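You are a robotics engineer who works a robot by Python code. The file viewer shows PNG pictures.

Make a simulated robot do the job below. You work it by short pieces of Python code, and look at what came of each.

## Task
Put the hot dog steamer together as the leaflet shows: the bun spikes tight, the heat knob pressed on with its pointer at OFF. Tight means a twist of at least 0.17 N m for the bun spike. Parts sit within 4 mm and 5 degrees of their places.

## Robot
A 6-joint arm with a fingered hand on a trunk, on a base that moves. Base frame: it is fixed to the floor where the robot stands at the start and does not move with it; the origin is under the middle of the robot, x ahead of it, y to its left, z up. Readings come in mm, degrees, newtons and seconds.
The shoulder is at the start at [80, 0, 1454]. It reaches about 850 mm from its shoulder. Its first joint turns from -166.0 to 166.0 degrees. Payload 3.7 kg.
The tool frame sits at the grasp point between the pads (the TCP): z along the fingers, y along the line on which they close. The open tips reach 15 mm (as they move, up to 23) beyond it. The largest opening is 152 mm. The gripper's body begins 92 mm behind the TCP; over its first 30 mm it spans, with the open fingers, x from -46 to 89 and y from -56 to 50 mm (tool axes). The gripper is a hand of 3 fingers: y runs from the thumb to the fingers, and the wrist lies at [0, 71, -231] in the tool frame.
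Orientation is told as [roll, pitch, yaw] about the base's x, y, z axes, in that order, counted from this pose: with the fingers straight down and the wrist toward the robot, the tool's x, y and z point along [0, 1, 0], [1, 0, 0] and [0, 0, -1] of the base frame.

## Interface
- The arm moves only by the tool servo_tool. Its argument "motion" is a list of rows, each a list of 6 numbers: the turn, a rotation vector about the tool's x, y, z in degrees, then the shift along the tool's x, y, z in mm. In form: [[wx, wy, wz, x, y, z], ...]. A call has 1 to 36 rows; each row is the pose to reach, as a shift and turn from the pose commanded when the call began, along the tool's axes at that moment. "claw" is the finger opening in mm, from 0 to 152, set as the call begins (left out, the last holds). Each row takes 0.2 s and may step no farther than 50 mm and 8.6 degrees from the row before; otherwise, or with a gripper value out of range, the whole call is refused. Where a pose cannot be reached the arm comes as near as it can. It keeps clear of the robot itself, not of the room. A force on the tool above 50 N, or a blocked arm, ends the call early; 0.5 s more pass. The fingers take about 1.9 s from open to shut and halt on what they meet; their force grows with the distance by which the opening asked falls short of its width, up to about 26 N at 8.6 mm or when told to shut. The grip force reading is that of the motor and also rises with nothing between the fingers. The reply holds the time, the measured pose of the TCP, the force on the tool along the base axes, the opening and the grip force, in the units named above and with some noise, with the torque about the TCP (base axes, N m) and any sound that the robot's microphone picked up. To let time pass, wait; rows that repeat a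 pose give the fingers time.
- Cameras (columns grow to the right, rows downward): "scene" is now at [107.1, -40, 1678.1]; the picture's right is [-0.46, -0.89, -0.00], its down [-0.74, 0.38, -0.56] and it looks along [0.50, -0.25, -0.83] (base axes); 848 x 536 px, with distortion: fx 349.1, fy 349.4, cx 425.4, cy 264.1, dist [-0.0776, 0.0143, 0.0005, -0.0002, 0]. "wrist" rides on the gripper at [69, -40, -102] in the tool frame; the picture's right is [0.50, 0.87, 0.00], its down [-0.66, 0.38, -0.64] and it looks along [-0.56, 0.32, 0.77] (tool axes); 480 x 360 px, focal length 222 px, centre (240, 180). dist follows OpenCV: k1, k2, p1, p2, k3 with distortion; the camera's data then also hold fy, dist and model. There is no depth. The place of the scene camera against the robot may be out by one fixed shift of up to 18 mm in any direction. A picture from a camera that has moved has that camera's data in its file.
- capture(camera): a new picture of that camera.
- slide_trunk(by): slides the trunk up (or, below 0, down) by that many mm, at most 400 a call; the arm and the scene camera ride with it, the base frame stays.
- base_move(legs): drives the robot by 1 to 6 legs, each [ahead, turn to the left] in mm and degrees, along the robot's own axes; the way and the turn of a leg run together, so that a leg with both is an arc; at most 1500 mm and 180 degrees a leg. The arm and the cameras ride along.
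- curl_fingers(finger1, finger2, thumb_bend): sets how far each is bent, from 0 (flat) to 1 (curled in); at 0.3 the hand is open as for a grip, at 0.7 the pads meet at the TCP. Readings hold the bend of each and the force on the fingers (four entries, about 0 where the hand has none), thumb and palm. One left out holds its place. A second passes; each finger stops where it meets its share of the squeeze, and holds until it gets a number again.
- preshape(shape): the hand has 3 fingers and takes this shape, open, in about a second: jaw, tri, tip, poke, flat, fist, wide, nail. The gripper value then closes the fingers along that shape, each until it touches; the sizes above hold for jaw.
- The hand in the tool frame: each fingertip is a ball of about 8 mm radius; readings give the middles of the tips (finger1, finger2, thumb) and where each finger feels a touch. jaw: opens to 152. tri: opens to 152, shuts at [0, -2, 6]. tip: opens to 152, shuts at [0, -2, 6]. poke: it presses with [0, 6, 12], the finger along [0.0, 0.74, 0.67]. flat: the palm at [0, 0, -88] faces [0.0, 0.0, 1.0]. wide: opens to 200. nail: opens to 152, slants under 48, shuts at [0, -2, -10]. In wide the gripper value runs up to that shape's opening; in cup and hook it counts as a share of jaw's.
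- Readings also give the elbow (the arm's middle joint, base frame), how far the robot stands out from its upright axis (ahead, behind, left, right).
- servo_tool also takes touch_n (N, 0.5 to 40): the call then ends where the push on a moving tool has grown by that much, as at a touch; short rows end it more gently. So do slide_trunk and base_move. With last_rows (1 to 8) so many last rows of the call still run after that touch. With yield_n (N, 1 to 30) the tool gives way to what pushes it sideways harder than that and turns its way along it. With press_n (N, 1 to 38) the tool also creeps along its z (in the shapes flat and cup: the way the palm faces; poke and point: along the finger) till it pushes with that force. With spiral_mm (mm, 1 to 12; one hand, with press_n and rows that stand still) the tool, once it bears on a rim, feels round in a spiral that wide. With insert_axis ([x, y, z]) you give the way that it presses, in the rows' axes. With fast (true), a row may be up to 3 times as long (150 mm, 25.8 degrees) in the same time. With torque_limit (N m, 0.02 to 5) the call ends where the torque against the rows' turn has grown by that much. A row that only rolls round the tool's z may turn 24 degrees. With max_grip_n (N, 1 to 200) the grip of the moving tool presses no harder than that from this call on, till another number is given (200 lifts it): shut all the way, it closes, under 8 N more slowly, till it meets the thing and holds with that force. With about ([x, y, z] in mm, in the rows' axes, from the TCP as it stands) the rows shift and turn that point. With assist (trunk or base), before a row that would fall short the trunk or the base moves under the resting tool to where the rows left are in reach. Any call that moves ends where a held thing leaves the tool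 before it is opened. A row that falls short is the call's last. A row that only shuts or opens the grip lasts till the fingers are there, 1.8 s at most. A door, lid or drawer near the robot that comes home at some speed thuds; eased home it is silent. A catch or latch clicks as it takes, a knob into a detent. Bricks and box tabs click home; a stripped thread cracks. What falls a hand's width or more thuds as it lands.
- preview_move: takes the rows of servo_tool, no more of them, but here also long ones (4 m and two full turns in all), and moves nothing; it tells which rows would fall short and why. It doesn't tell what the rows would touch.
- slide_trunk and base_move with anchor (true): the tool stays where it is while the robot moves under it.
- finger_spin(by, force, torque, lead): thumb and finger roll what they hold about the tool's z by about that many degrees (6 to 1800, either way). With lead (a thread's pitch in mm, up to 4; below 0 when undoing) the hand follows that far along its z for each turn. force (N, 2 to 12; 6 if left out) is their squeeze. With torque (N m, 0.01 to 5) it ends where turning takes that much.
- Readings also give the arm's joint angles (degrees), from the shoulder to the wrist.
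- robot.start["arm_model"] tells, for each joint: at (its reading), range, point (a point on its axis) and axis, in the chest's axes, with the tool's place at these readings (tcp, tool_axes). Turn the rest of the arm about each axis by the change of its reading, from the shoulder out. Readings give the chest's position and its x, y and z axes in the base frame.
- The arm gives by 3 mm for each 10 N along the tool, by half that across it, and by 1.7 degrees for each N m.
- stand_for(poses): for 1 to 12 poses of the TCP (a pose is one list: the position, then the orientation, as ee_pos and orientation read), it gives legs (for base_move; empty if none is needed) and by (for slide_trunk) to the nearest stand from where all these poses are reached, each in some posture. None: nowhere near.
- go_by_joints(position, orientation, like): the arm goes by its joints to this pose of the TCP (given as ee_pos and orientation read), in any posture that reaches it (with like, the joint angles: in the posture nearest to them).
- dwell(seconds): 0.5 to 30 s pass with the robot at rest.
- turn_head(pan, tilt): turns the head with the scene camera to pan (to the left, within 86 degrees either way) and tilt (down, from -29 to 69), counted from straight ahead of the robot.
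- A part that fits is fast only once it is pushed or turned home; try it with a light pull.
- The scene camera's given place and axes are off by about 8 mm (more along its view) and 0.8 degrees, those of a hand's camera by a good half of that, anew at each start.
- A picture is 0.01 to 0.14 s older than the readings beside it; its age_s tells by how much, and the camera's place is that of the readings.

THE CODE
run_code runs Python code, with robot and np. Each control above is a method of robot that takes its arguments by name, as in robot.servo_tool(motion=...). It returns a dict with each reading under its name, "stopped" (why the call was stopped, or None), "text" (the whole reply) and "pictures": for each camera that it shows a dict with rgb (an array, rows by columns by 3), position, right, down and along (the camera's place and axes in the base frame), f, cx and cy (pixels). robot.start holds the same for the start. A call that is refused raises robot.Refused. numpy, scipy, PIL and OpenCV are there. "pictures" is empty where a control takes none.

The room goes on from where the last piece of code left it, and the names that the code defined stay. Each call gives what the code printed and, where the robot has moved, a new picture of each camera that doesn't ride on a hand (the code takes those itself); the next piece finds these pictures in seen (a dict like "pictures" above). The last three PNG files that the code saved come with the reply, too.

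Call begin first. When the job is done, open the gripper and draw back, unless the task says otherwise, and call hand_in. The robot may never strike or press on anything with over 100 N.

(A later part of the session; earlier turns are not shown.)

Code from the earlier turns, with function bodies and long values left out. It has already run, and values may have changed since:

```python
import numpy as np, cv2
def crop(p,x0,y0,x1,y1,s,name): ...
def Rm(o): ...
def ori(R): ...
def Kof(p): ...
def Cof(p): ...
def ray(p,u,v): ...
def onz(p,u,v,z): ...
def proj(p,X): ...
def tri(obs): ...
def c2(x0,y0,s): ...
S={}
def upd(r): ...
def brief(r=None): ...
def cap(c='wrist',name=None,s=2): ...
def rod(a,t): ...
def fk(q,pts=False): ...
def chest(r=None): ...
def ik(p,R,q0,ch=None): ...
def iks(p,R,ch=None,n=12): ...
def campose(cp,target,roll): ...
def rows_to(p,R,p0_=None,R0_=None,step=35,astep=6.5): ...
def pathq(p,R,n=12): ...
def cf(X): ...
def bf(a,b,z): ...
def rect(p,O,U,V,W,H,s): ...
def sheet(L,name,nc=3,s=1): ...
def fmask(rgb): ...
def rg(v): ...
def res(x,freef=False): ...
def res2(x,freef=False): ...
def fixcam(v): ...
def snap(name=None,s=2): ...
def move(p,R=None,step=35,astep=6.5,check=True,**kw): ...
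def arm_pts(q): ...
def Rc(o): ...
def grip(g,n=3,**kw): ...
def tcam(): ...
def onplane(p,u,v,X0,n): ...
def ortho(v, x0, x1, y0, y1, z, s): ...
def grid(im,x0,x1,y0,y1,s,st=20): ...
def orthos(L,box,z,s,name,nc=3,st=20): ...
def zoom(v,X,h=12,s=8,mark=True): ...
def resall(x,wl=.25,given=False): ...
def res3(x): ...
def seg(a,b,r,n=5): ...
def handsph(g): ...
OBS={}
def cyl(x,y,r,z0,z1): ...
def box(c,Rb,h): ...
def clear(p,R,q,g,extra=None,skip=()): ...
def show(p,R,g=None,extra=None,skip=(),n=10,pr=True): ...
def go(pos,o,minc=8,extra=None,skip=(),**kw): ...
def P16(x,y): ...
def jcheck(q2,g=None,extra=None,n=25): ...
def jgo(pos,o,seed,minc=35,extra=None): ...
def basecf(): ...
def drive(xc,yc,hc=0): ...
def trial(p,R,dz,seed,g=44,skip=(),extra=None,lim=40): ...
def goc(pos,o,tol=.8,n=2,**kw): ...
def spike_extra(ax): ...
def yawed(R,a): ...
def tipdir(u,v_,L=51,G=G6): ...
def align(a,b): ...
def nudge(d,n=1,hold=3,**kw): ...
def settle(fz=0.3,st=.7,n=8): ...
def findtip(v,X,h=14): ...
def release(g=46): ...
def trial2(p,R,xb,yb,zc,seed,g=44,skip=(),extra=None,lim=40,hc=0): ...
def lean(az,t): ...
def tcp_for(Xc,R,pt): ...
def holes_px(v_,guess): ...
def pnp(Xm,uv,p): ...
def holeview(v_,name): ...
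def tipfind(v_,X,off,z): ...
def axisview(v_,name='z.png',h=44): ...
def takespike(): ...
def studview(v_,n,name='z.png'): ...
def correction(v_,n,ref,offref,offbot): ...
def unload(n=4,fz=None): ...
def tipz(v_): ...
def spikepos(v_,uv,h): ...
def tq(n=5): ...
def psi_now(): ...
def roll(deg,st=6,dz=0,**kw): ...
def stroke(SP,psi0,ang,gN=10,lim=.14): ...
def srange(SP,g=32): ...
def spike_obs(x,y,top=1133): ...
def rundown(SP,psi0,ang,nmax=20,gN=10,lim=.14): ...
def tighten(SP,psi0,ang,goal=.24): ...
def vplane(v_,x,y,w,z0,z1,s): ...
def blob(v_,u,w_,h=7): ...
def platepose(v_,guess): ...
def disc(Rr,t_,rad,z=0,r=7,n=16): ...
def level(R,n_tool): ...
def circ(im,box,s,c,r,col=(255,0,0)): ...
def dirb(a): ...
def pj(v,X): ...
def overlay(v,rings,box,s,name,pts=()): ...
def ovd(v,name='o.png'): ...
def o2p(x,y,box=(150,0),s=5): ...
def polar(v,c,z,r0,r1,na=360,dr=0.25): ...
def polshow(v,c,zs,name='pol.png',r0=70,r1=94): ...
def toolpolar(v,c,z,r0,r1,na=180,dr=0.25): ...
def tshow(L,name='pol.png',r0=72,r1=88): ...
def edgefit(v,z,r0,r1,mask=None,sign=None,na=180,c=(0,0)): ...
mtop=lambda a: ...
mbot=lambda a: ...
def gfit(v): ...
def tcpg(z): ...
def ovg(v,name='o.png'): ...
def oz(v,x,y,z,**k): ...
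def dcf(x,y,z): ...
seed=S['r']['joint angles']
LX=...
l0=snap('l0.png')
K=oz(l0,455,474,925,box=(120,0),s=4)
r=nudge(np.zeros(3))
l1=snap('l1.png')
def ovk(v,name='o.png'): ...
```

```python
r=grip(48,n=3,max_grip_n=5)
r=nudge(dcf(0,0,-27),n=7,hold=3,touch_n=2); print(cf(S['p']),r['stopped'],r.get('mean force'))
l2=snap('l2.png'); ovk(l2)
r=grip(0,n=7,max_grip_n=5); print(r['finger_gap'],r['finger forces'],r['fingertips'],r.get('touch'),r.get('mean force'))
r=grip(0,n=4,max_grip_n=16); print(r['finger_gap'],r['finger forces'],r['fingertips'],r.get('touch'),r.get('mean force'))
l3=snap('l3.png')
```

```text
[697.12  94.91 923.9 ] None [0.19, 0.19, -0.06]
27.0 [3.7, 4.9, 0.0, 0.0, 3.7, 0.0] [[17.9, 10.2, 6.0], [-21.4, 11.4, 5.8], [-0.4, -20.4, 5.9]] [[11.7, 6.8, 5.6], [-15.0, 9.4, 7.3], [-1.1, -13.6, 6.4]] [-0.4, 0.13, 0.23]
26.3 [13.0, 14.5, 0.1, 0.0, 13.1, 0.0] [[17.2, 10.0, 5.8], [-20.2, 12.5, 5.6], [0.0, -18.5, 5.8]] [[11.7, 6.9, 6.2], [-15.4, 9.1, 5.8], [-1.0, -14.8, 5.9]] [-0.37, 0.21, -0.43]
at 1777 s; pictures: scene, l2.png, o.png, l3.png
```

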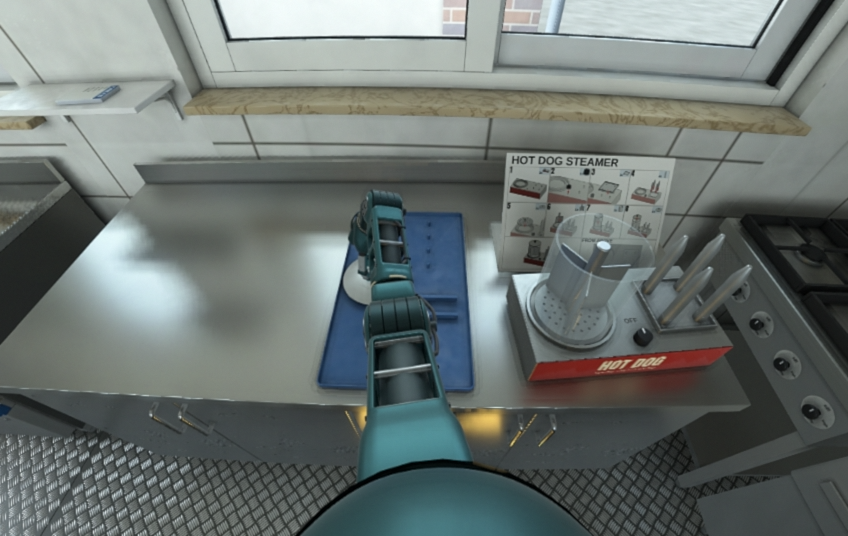

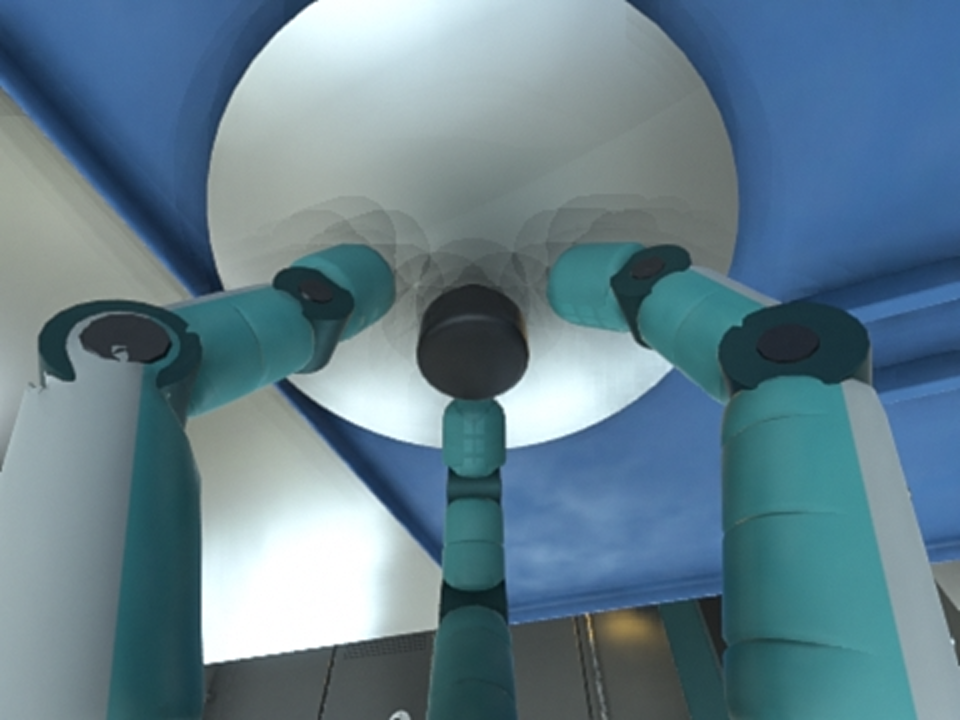

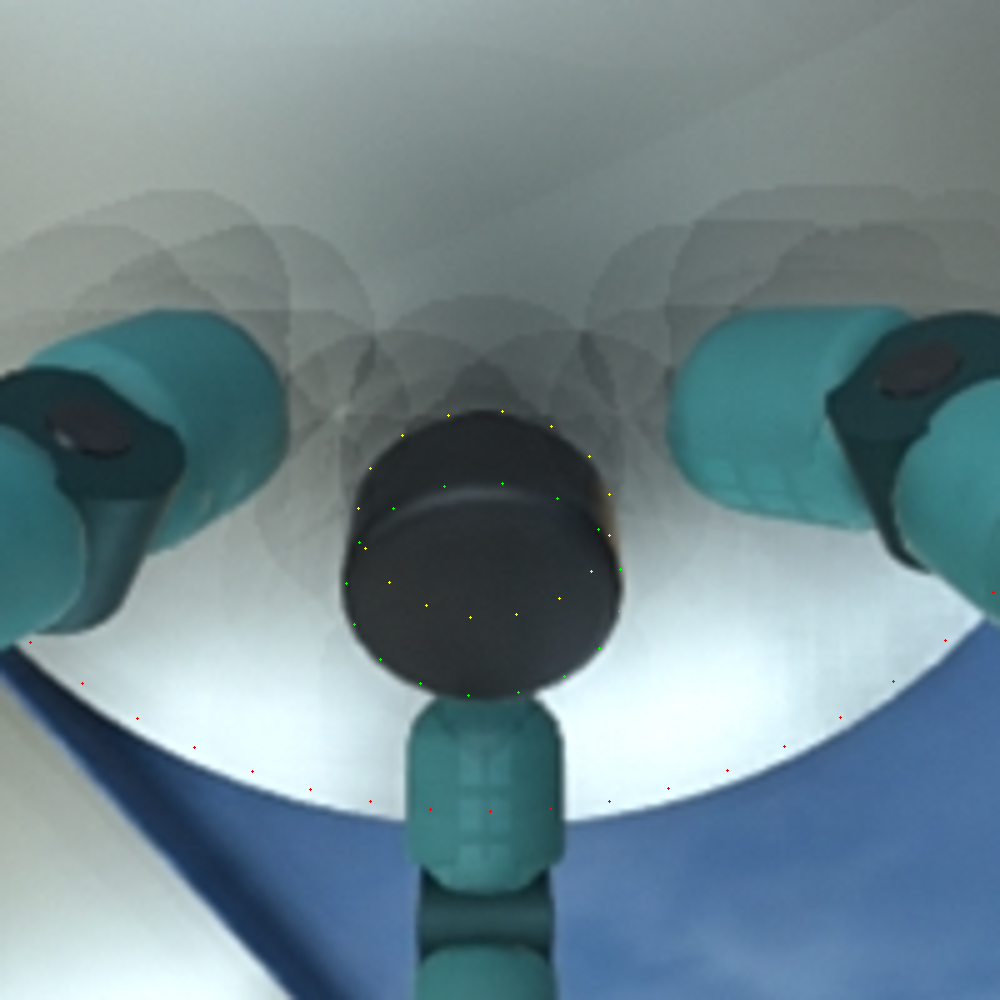

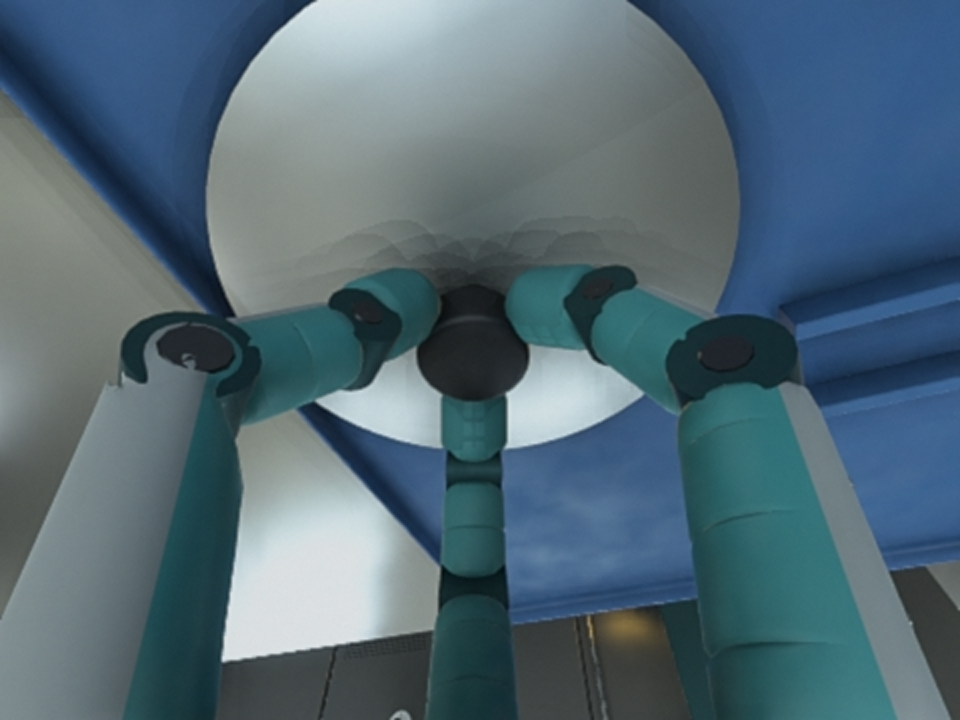

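```python
OBS.pop('lid')
r=nudge(dcf(0,0,20),n=5,hold=3); print(cf(S['p']),r['stopped'],r.get('mean force'),r['finger forces'])
l4=snap('l4.png')
def lfit(v): 
    m=lambda a:((a<12)|((a>285)&(a<305))|(a>355)|((a>95)&(a<135))|((a>165)&(a<205)))
    return edgefit(v,37.5,78,93,m,-1)
print(lfit(l3),lfit(l4))
r=go((680,94,1040),(0,0,-140),extra=LX,step=20); print(cf(S['p']),r['wrist_force'])
l5=snap('l5.png'); print(lfit(l5)); tshow([(l3,37.5),(l5,37.5)],r0=78,r1=94)
```

```text
[696.97  95.39 945.1 ] None [-0.05, 0.2, -2.05] [13.0, 14.1, 0.0, 0.0, 13.0, 0.0]
(array([-1.97,  1.39, 85.2 ]), 0.07) (array([-1.11,  1.36, 85.01]), 0.09)
err 0.0 q [-10, 55, 0, 67, 18, -86, 156] dq 2 {'counter': (29, 'h104')}
[ 677.01   93.53 1040.3 ] [-0.2, 0.5, -2.2]
(array([-1.02,  0.55, 84.72]), 0.07)
at 1782 s; pictures: scene, l4.png, l5.png, pol.png
```

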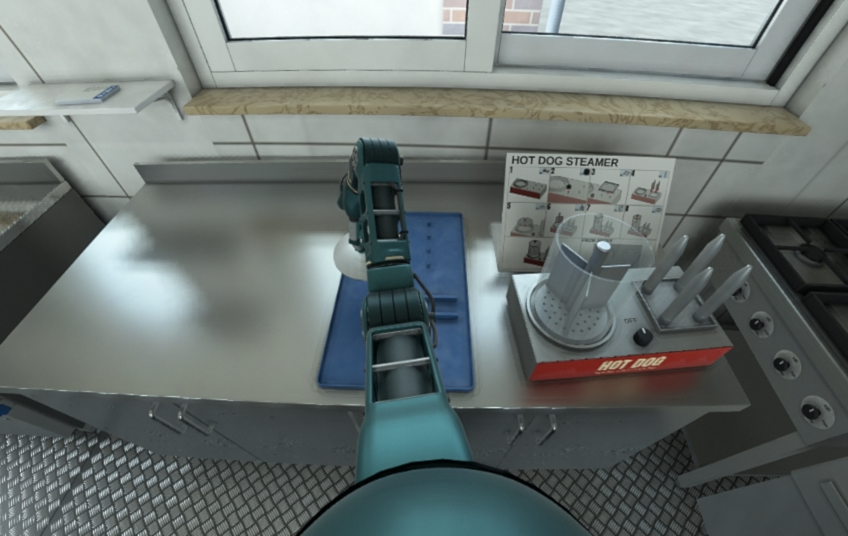

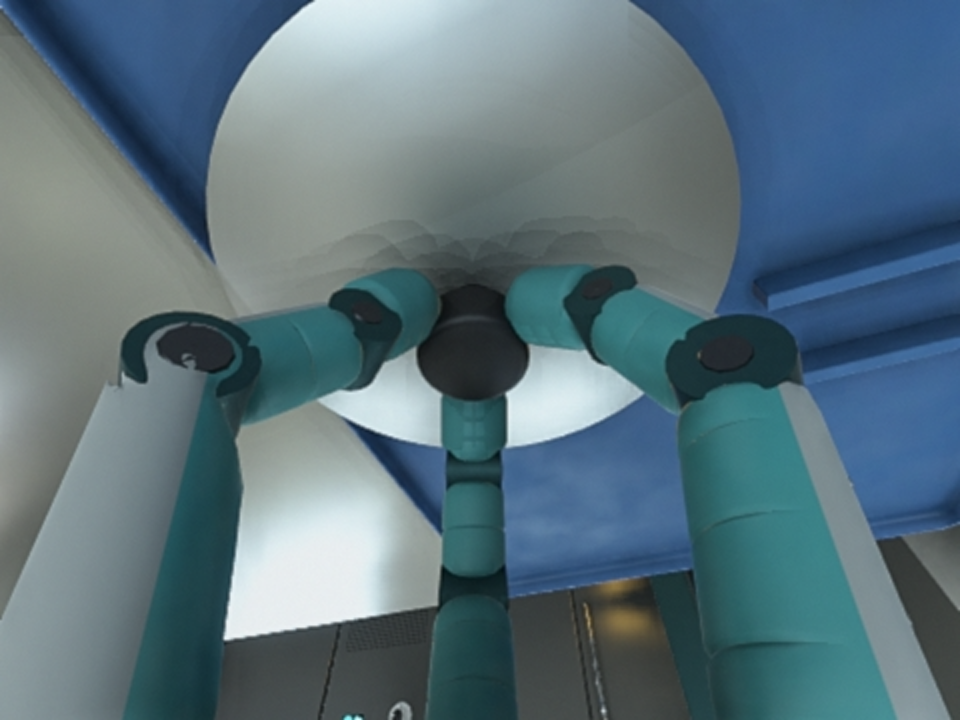

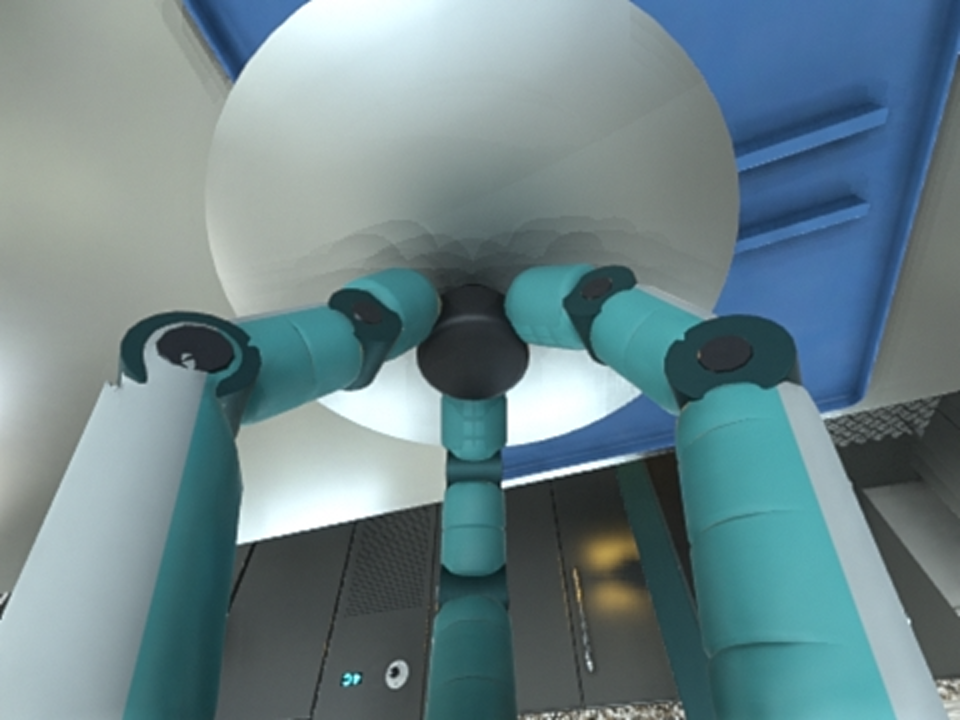

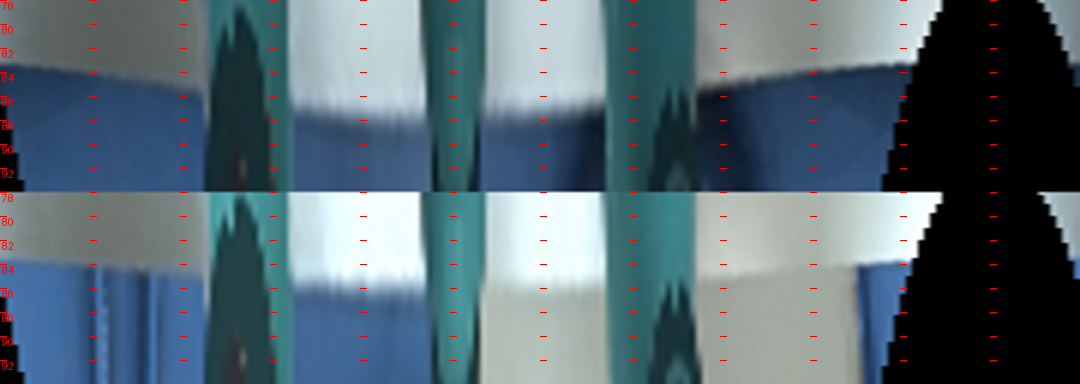

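```python
r=robot.slide_trunk(by=143); upd(r); print(cf(S['p']), r['chest position'], r['stopped'])
for pos,ps in (((645,20,1255),-153),((605,-150,1262),-173),((546.5,-337.6,1290),-188)):
    r=go(pos,(0,0,ps),extra=LX,step=20,astep=4); print(cf(S['p']),r['wrist_force'],r['stopped'])
    if ps==-173: r=nudge(np.zeros(3)); l6=snap('l6.png')
r=nudge(np.zeros(3)); l7=snap('l7.png'); print(lfit(l7)); p=cap('scene'); crop(p,470,150,760,390,4,'s.png')
```

```text
[ 679.61   93.93 1181.3 ] [-0.5, -59.1, 1471.2] None
err 0.0 q [-4, 54, 0, 88, 14, -104, 166] dq 3 {}
[ 643.42   19.81 1257.3 ] [-0.1, 0.3, -2.6] None
err 0.0 q [15, 51, 0, 98, 14, -111, 169] dq 2 {}
[ 608.17 -149.26 1262.6 ] [-0.2, -0.2, -2.0] None
err 0.0 q [37, 57, 0, 93, 19, -112, 165] dq 2 {}
[ 545.09 -338.9  1289.6 ] [-0.3, -0.1, -2.2] None
(array([-1.94, -0.14, 84.72]), 0.14)
at 1795 s; pictures: scene, l6.png, l7.png, s.png
```

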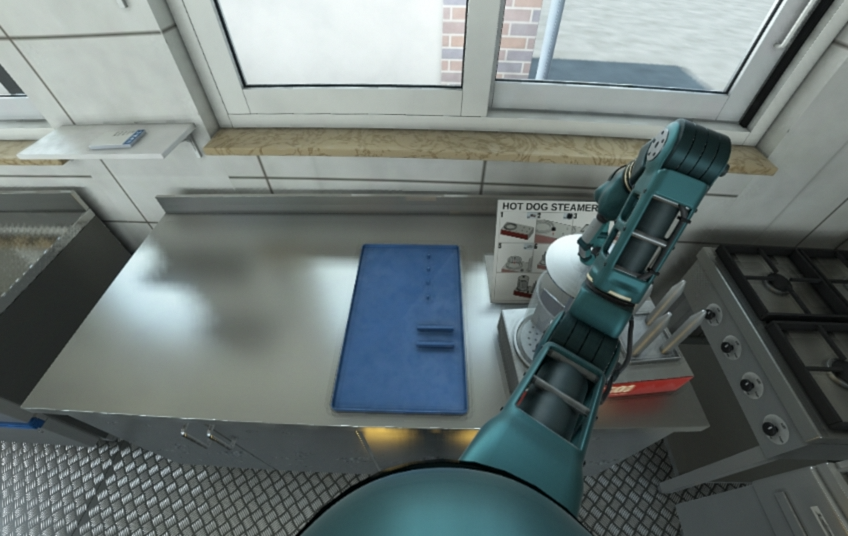

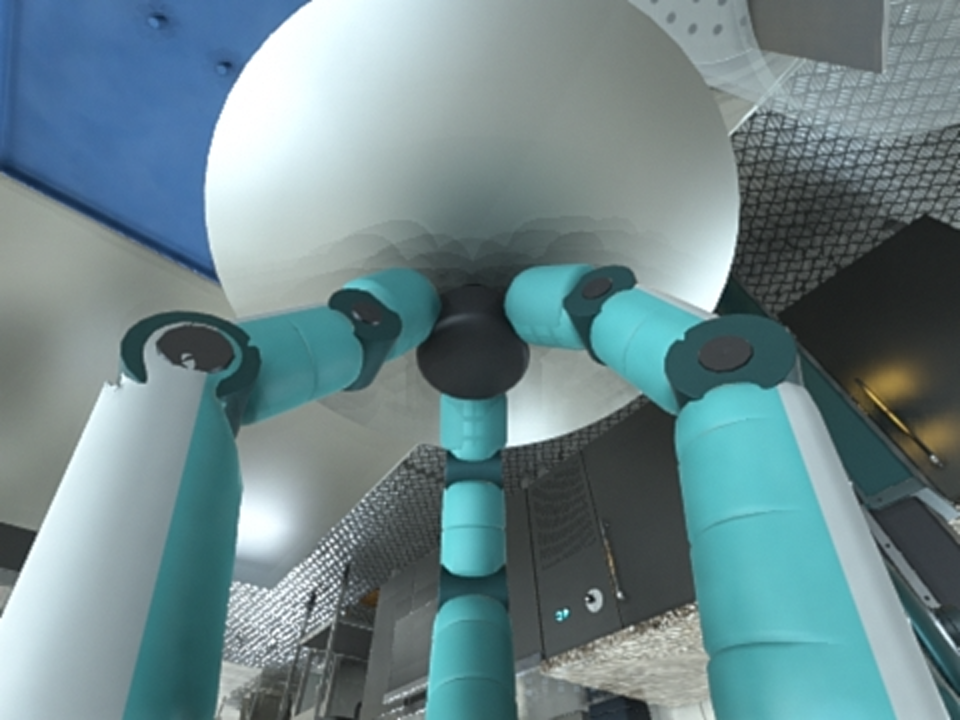

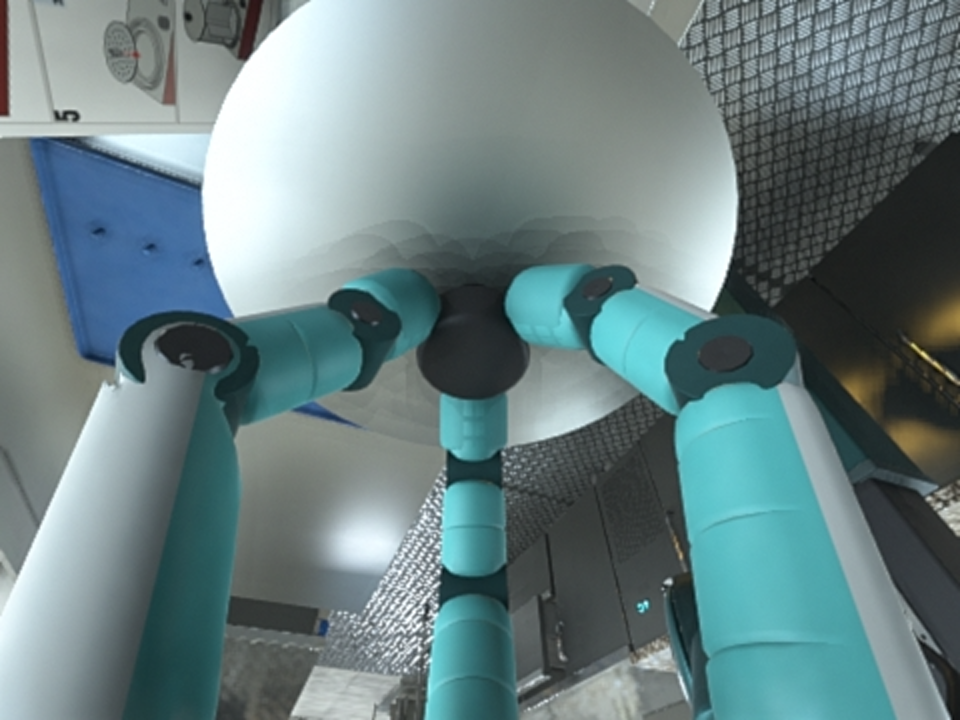

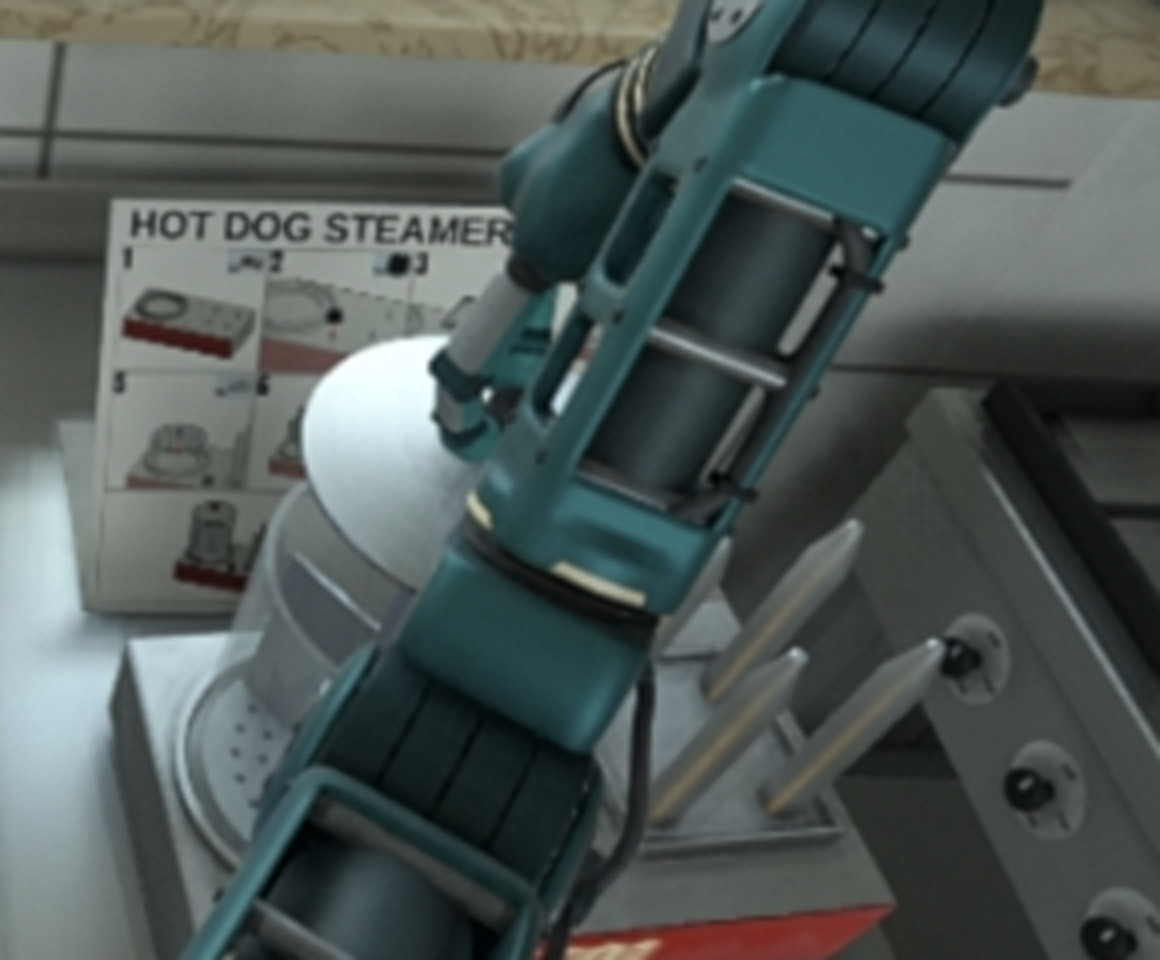

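```python
r=go((650,-300,1245),(0,0,-188),extra=LX,step=20); r=nudge(np.zeros(3)); r=nudge(np.zeros(3)); l8=snap('l8.png'); print(cf(S['p']))
polshow(l8,(546.5,-337.6),(1165,978),r0=70,r1=96)
overlay(l8,[(bf(546.5,-337.6,1165),82,(255,0,0),None),(bf(546.5,-337.6,1164),12,(0,255,0),None),(bf(547.3,-337.6,978),91.5,(255,0,255),None)],(280,0,480,240),4,'o.png');
```

```text
err 0.0 q [27, 61, 0, 69, 11, -91, 166] dq 3 {'divpost': (36, 'h108'), 'glass': (28, 'h111')}
[ 649.9  -299.14 1244.8 ]
at 1800 s; pictures: scene, l8.png, pol.png, o.png
```

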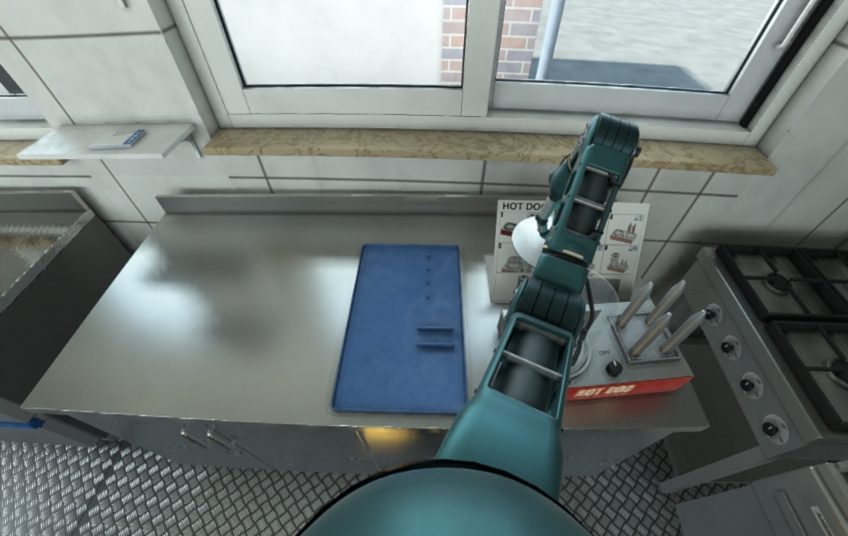

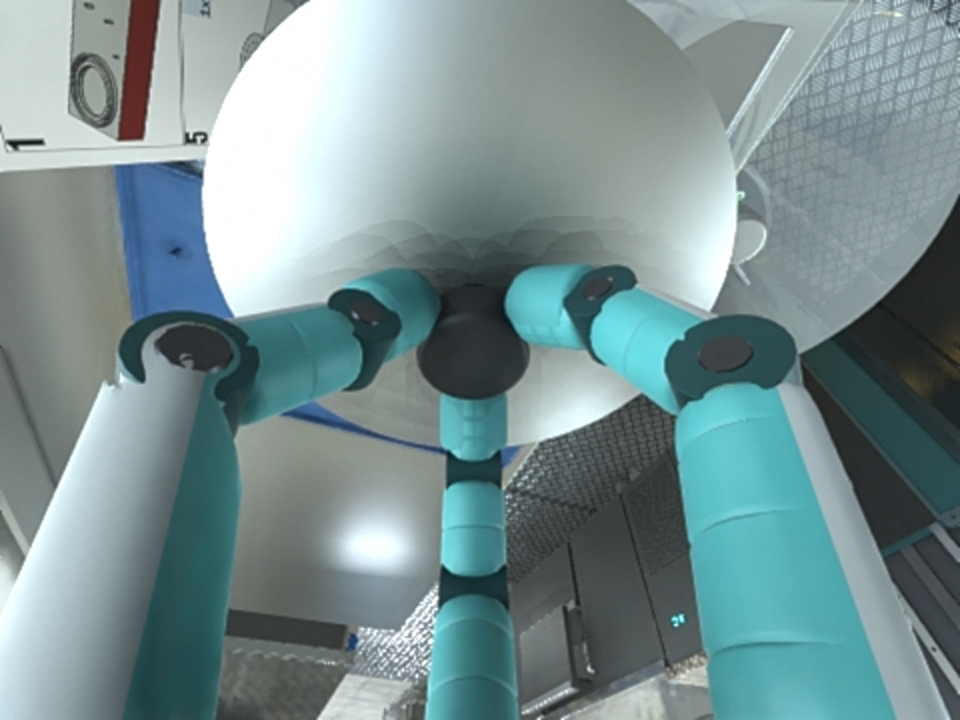

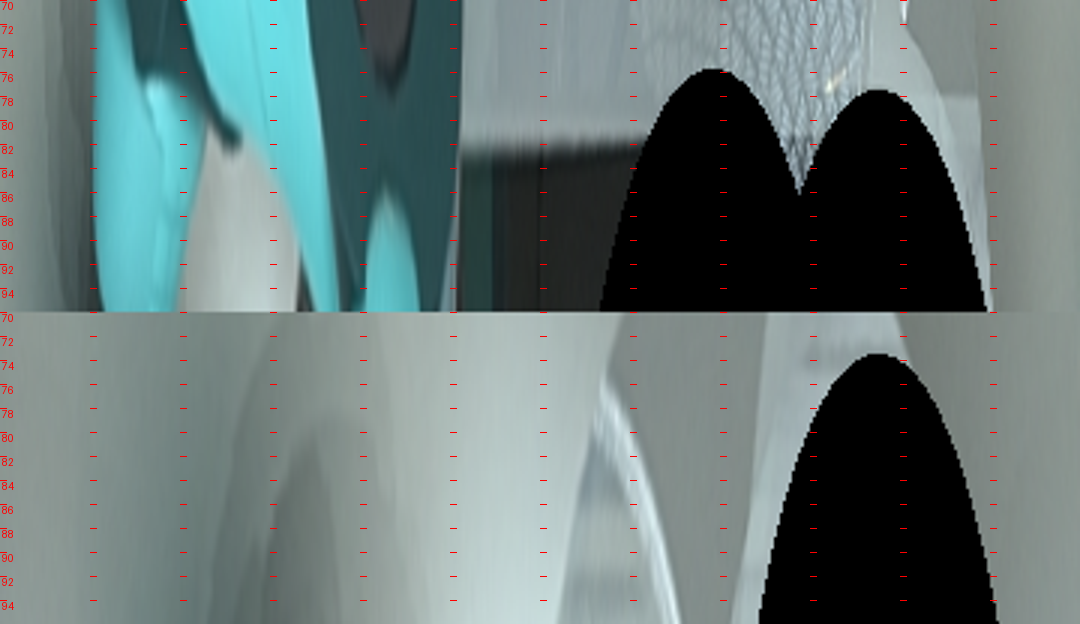

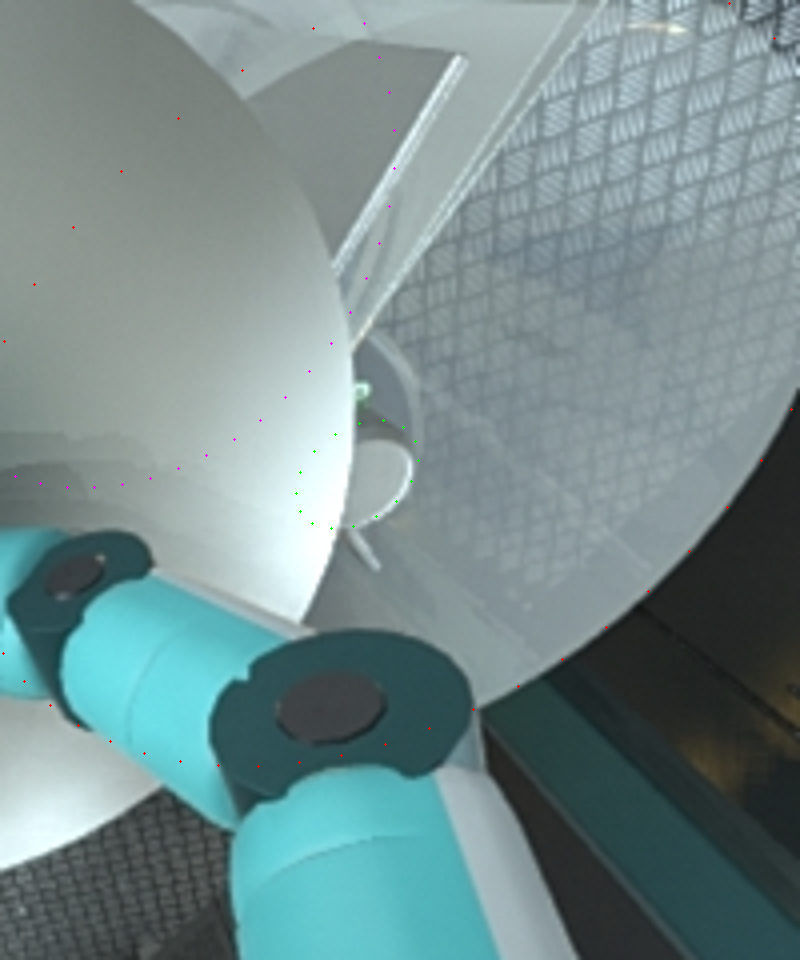

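```python
Rl=Rc((0,0,-188)); pl=np.array([-1.0,0.1,45.])
tp=cf(bf(546.3,-337.2,1240-45)-Rl@pl); print(tp)
r=go(tp,Rl,extra=LX,step=15); r=nudge(dcf(0,0,-16),n=4,hold=3,touch_n=1.5); print(cf(S['p']),r['stopped'],r.get('mean force'))
l9=snap('l9.png'); print(lfit(l9)); print(cf(S['p']+S['R']@pl))
p=cap('scene'); crop(p,500,200,660,380,6,'s.png')
```

```text
[ 546.26 -338.2  1240.  ]
err 0.0 q [37, 50, 0, 93, 18, -106, 163] dq 3 {'divpost': (27, 'h108'), 'glass': (23, 'h126')}
[ 546.03 -337.88 1224.6 ] None [-0.2, 0.2, -2.04]
(array([-1.35,  0.91, 85.03]), 0.1)
[ 546.05 -336.91 1179.6 ]
at 1805 s; pictures: scene, l9.png, s.png
```

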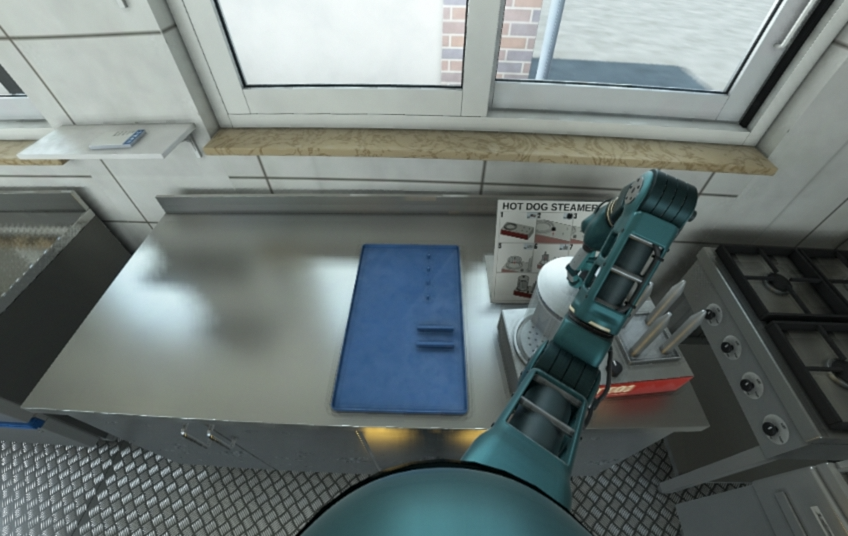

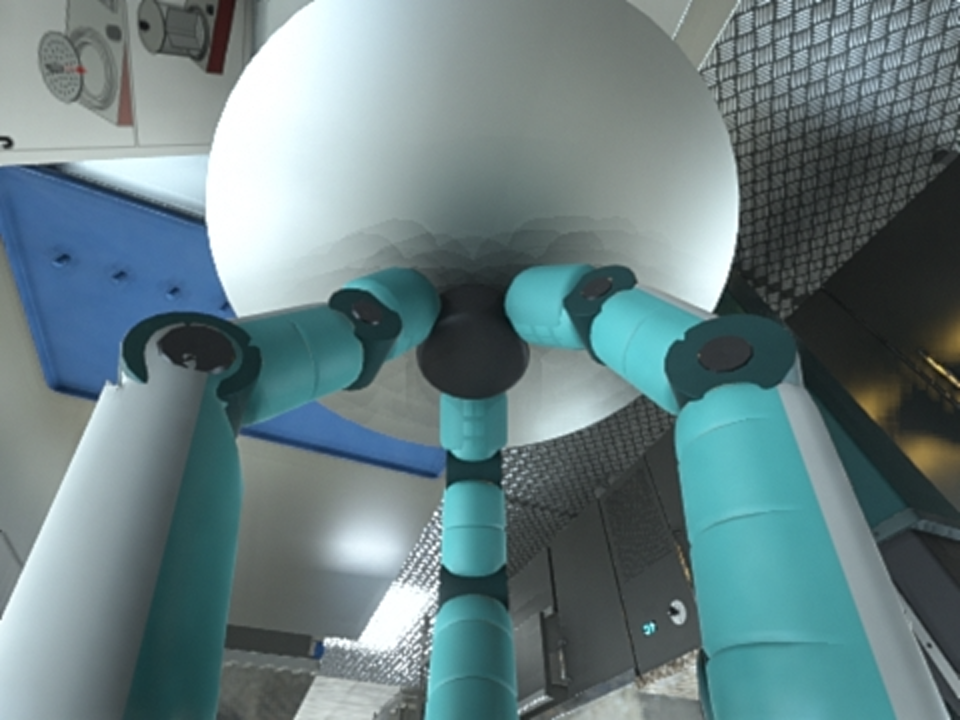

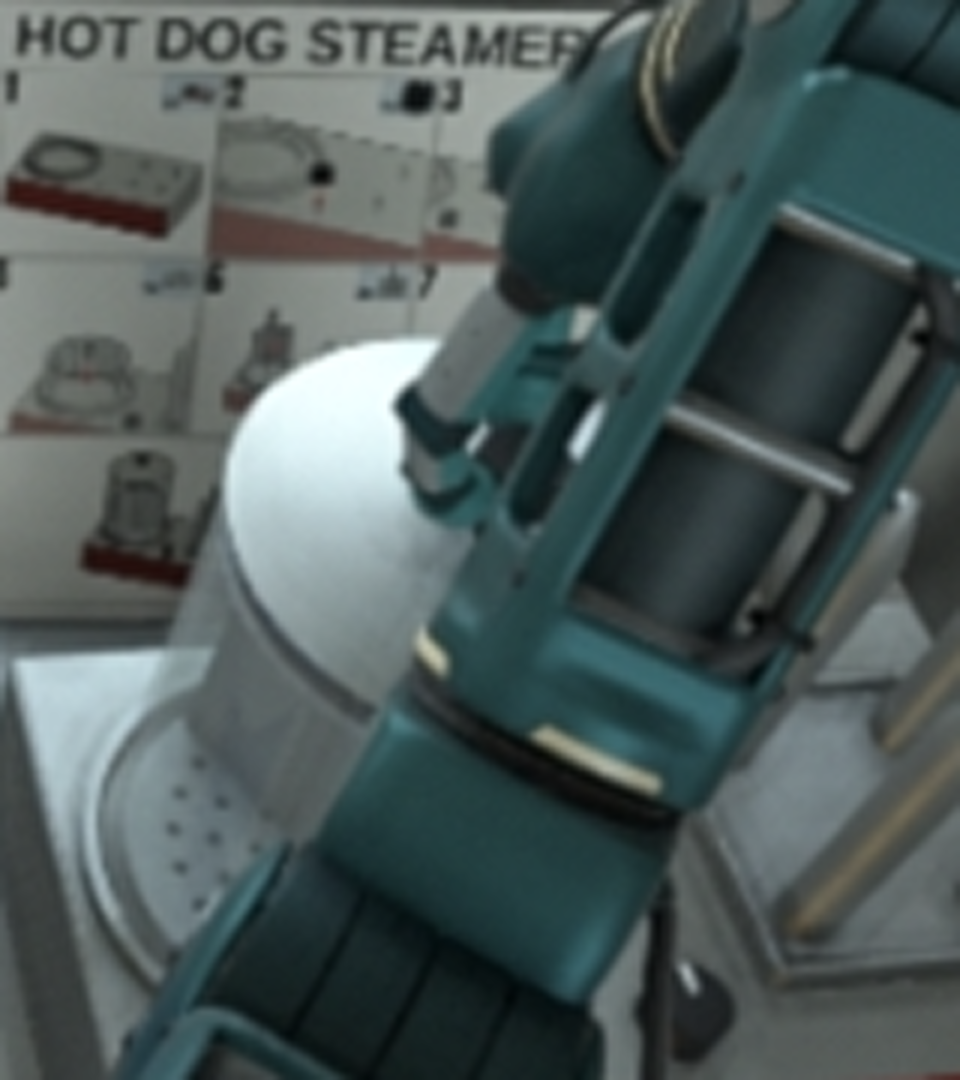

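```python
for i in range(10):
    r=nudge(dcf(0,0,-3),n=3,hold=4,touch_n=2); v=snap(); print(cf(S['p']),bool(r['stopped']),r.get('mean force'),r['wrist_torque'],lfit(v))
    if r['stopped'] or r['mean force'][2]>-0.8: break
l10=snap('l10.png')
p=cap('scene'); crop(p,500,200,660,380,6,'s.png')
```

```text
[ 545.87 -339.39 1221.9 ] False [-0.04, -0.12, -1.98] [-0.03, -0.02, 0.02] (array([-0.72,  1.04, 84.99]), 0.08)
[ 545.73 -338.6  1218.7 ] False [-0.14, -0.16, -2.08] [0.04, 0.03, -0.03] (array([-0.58,  1.09, 85.01]), 0.06)
[ 545.3  -339.57 1213.5 ] False [0.01, -0.01, -2.2] [-0.01, 0.02, 0.0] (array([-0.65,  1.17, 85.08]), 0.1)
[ 547.4  -338.91 1211.2 ] False [-0.01, 0.1, -2.2] [0.0, 0.01, -0.02] (array([-1.16,  0.86, 84.96]), 0.1)
[ 545.87 -339.71 1207.2 ] False [-0.05, -0.02, -2.26] [0.02, 0.0, -0.01] (array([-1.12,  0.87, 84.94]), 0.08)
[ 546.79 -340.99 1206.8 ] False [-0.04, 0.06, -2.08] [0.01, 0.03, 0.01] (array([-1.13,  0.85, 84.94]), 0.07)
STOPPED stopped in row 4: the force on the tool changed by as much as was asked; the commanded pose now lies on the row's line, as far along as the tool got
[ 545.92 -338.54 1205.9 ] True None [0.01, -0.01, 0.03] (array([-1.06,  1.39, 85.16]), 0.11)
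at 1821 s; pictures: scene, l10.png, s.png
```

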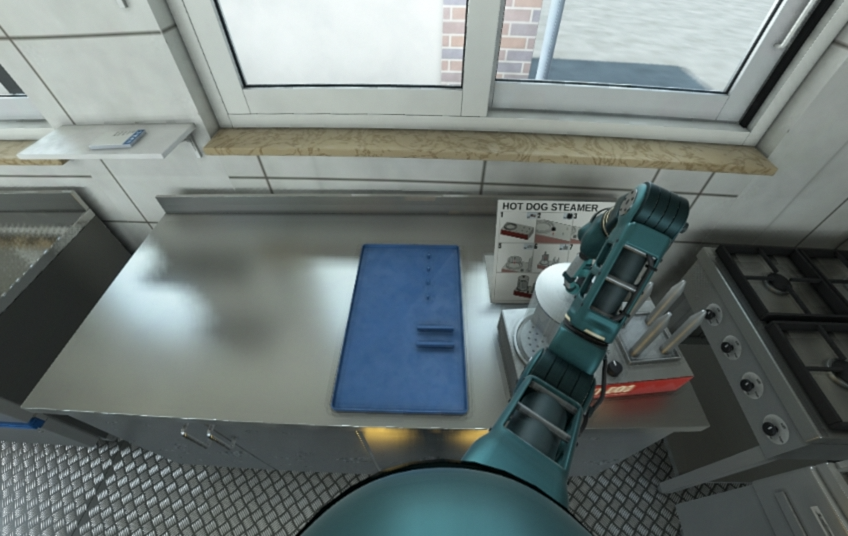

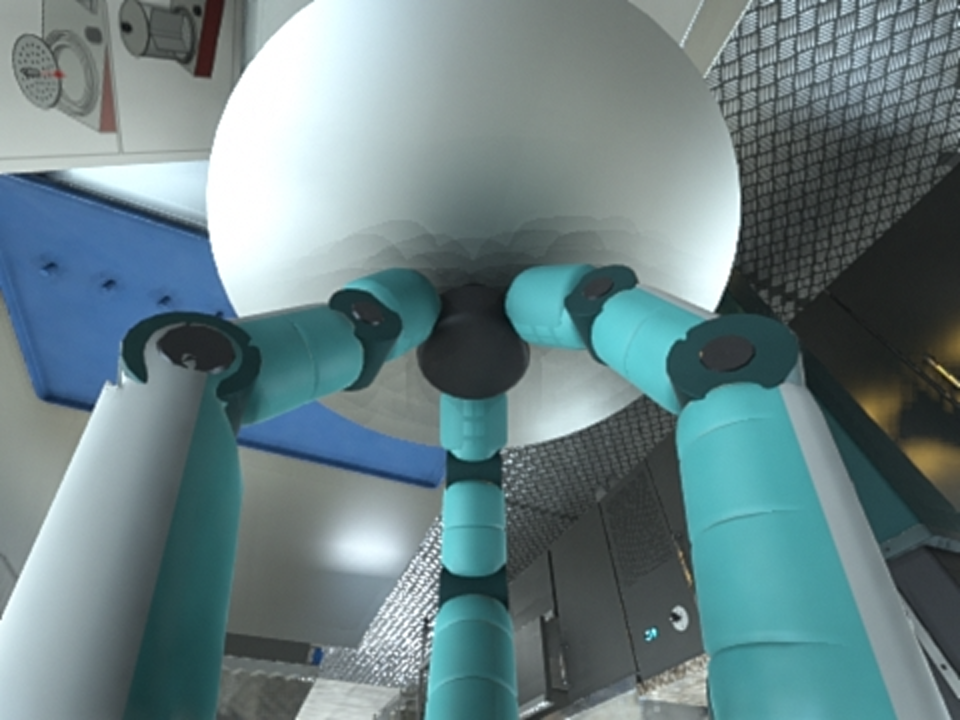

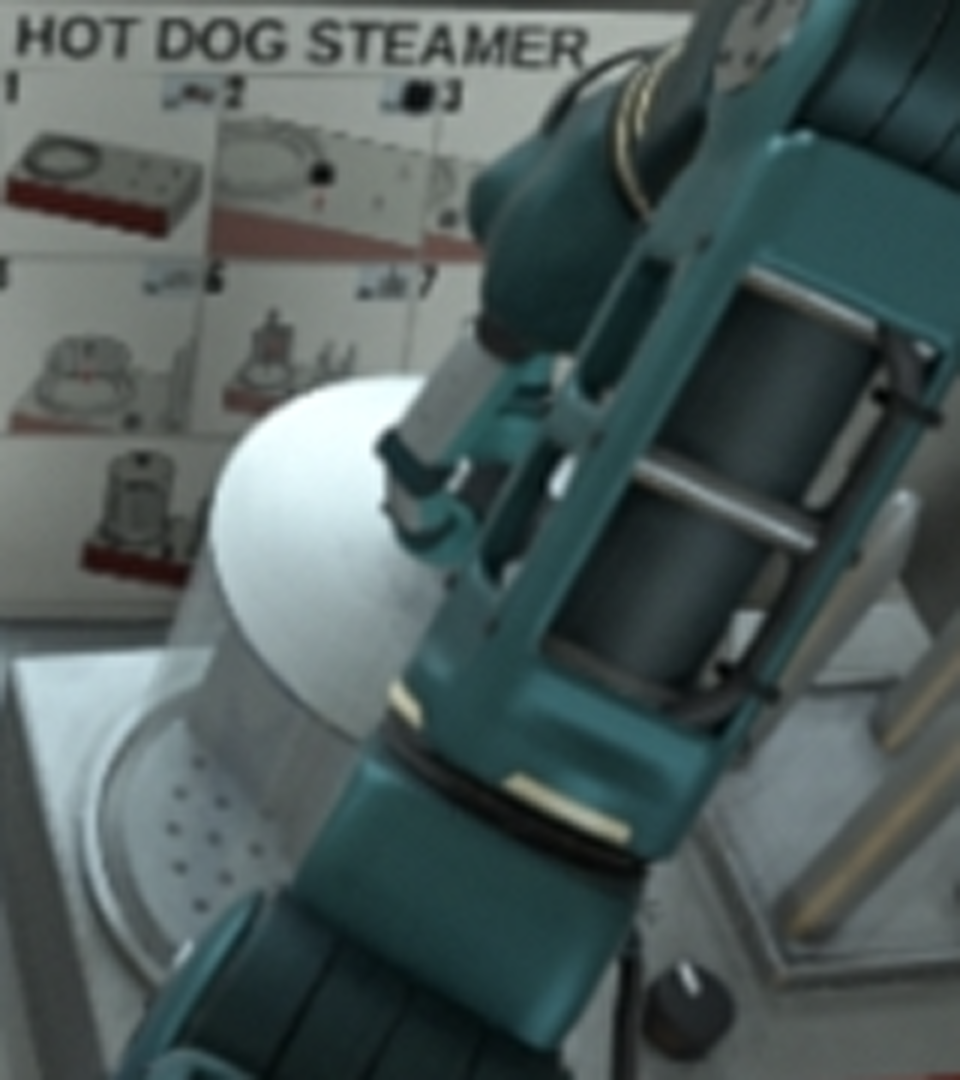

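```python
r=nudge(np.zeros(3),hold=4); print(r.get('mean force'))
for i in range(4):
    if S['r']['mean force'][2]>0.8: break
    r=nudge(dcf(0,0,-0.8),n=2,hold=4); print(cf(S['p']),r.get('mean force'),r['wrist_torque'])
v=snap(); print(lfit(v))
r=grip(0,n=3,max_grip_n=4); r=grip(40,n=5); r=grip(60,n=4); print(r['finger_gap'],r.get('mean force'),r['stopped'])
l11=snap('l11.png'); print(lfit(l11))
r=nudge(dcf(0,0,75),n=6,hold=4); print(cf(S['p']),r.get('mean force'))
l12=snap('l12.png'); polshow(l12,(546.3,-337.4),(1168,),r0=76,r1=96)
```

```text
[-0.14, -0.15, -1.77]
[ 544.89 -337.6  1204.9 ] [0.99, -0.89, 0.18] [-0.01, 0.0, 0.0]
[ 545.02 -337.67 1204.8 ] [0.57, -0.48, 2.31] [0.02, 0.0, -0.03]
(array([-1.09,  1.68, 85.43]), 0.1)
58.7 [0.11, -0.06, -0.04] None
(array([-0.89,  1.29, 84.95]), 0.1)
[ 545.12 -338.68 1278.7 ] [0.02, -0.22, -0.09]
at 1835 s; pictures: scene, l11.png, l12.png, pol.png
```

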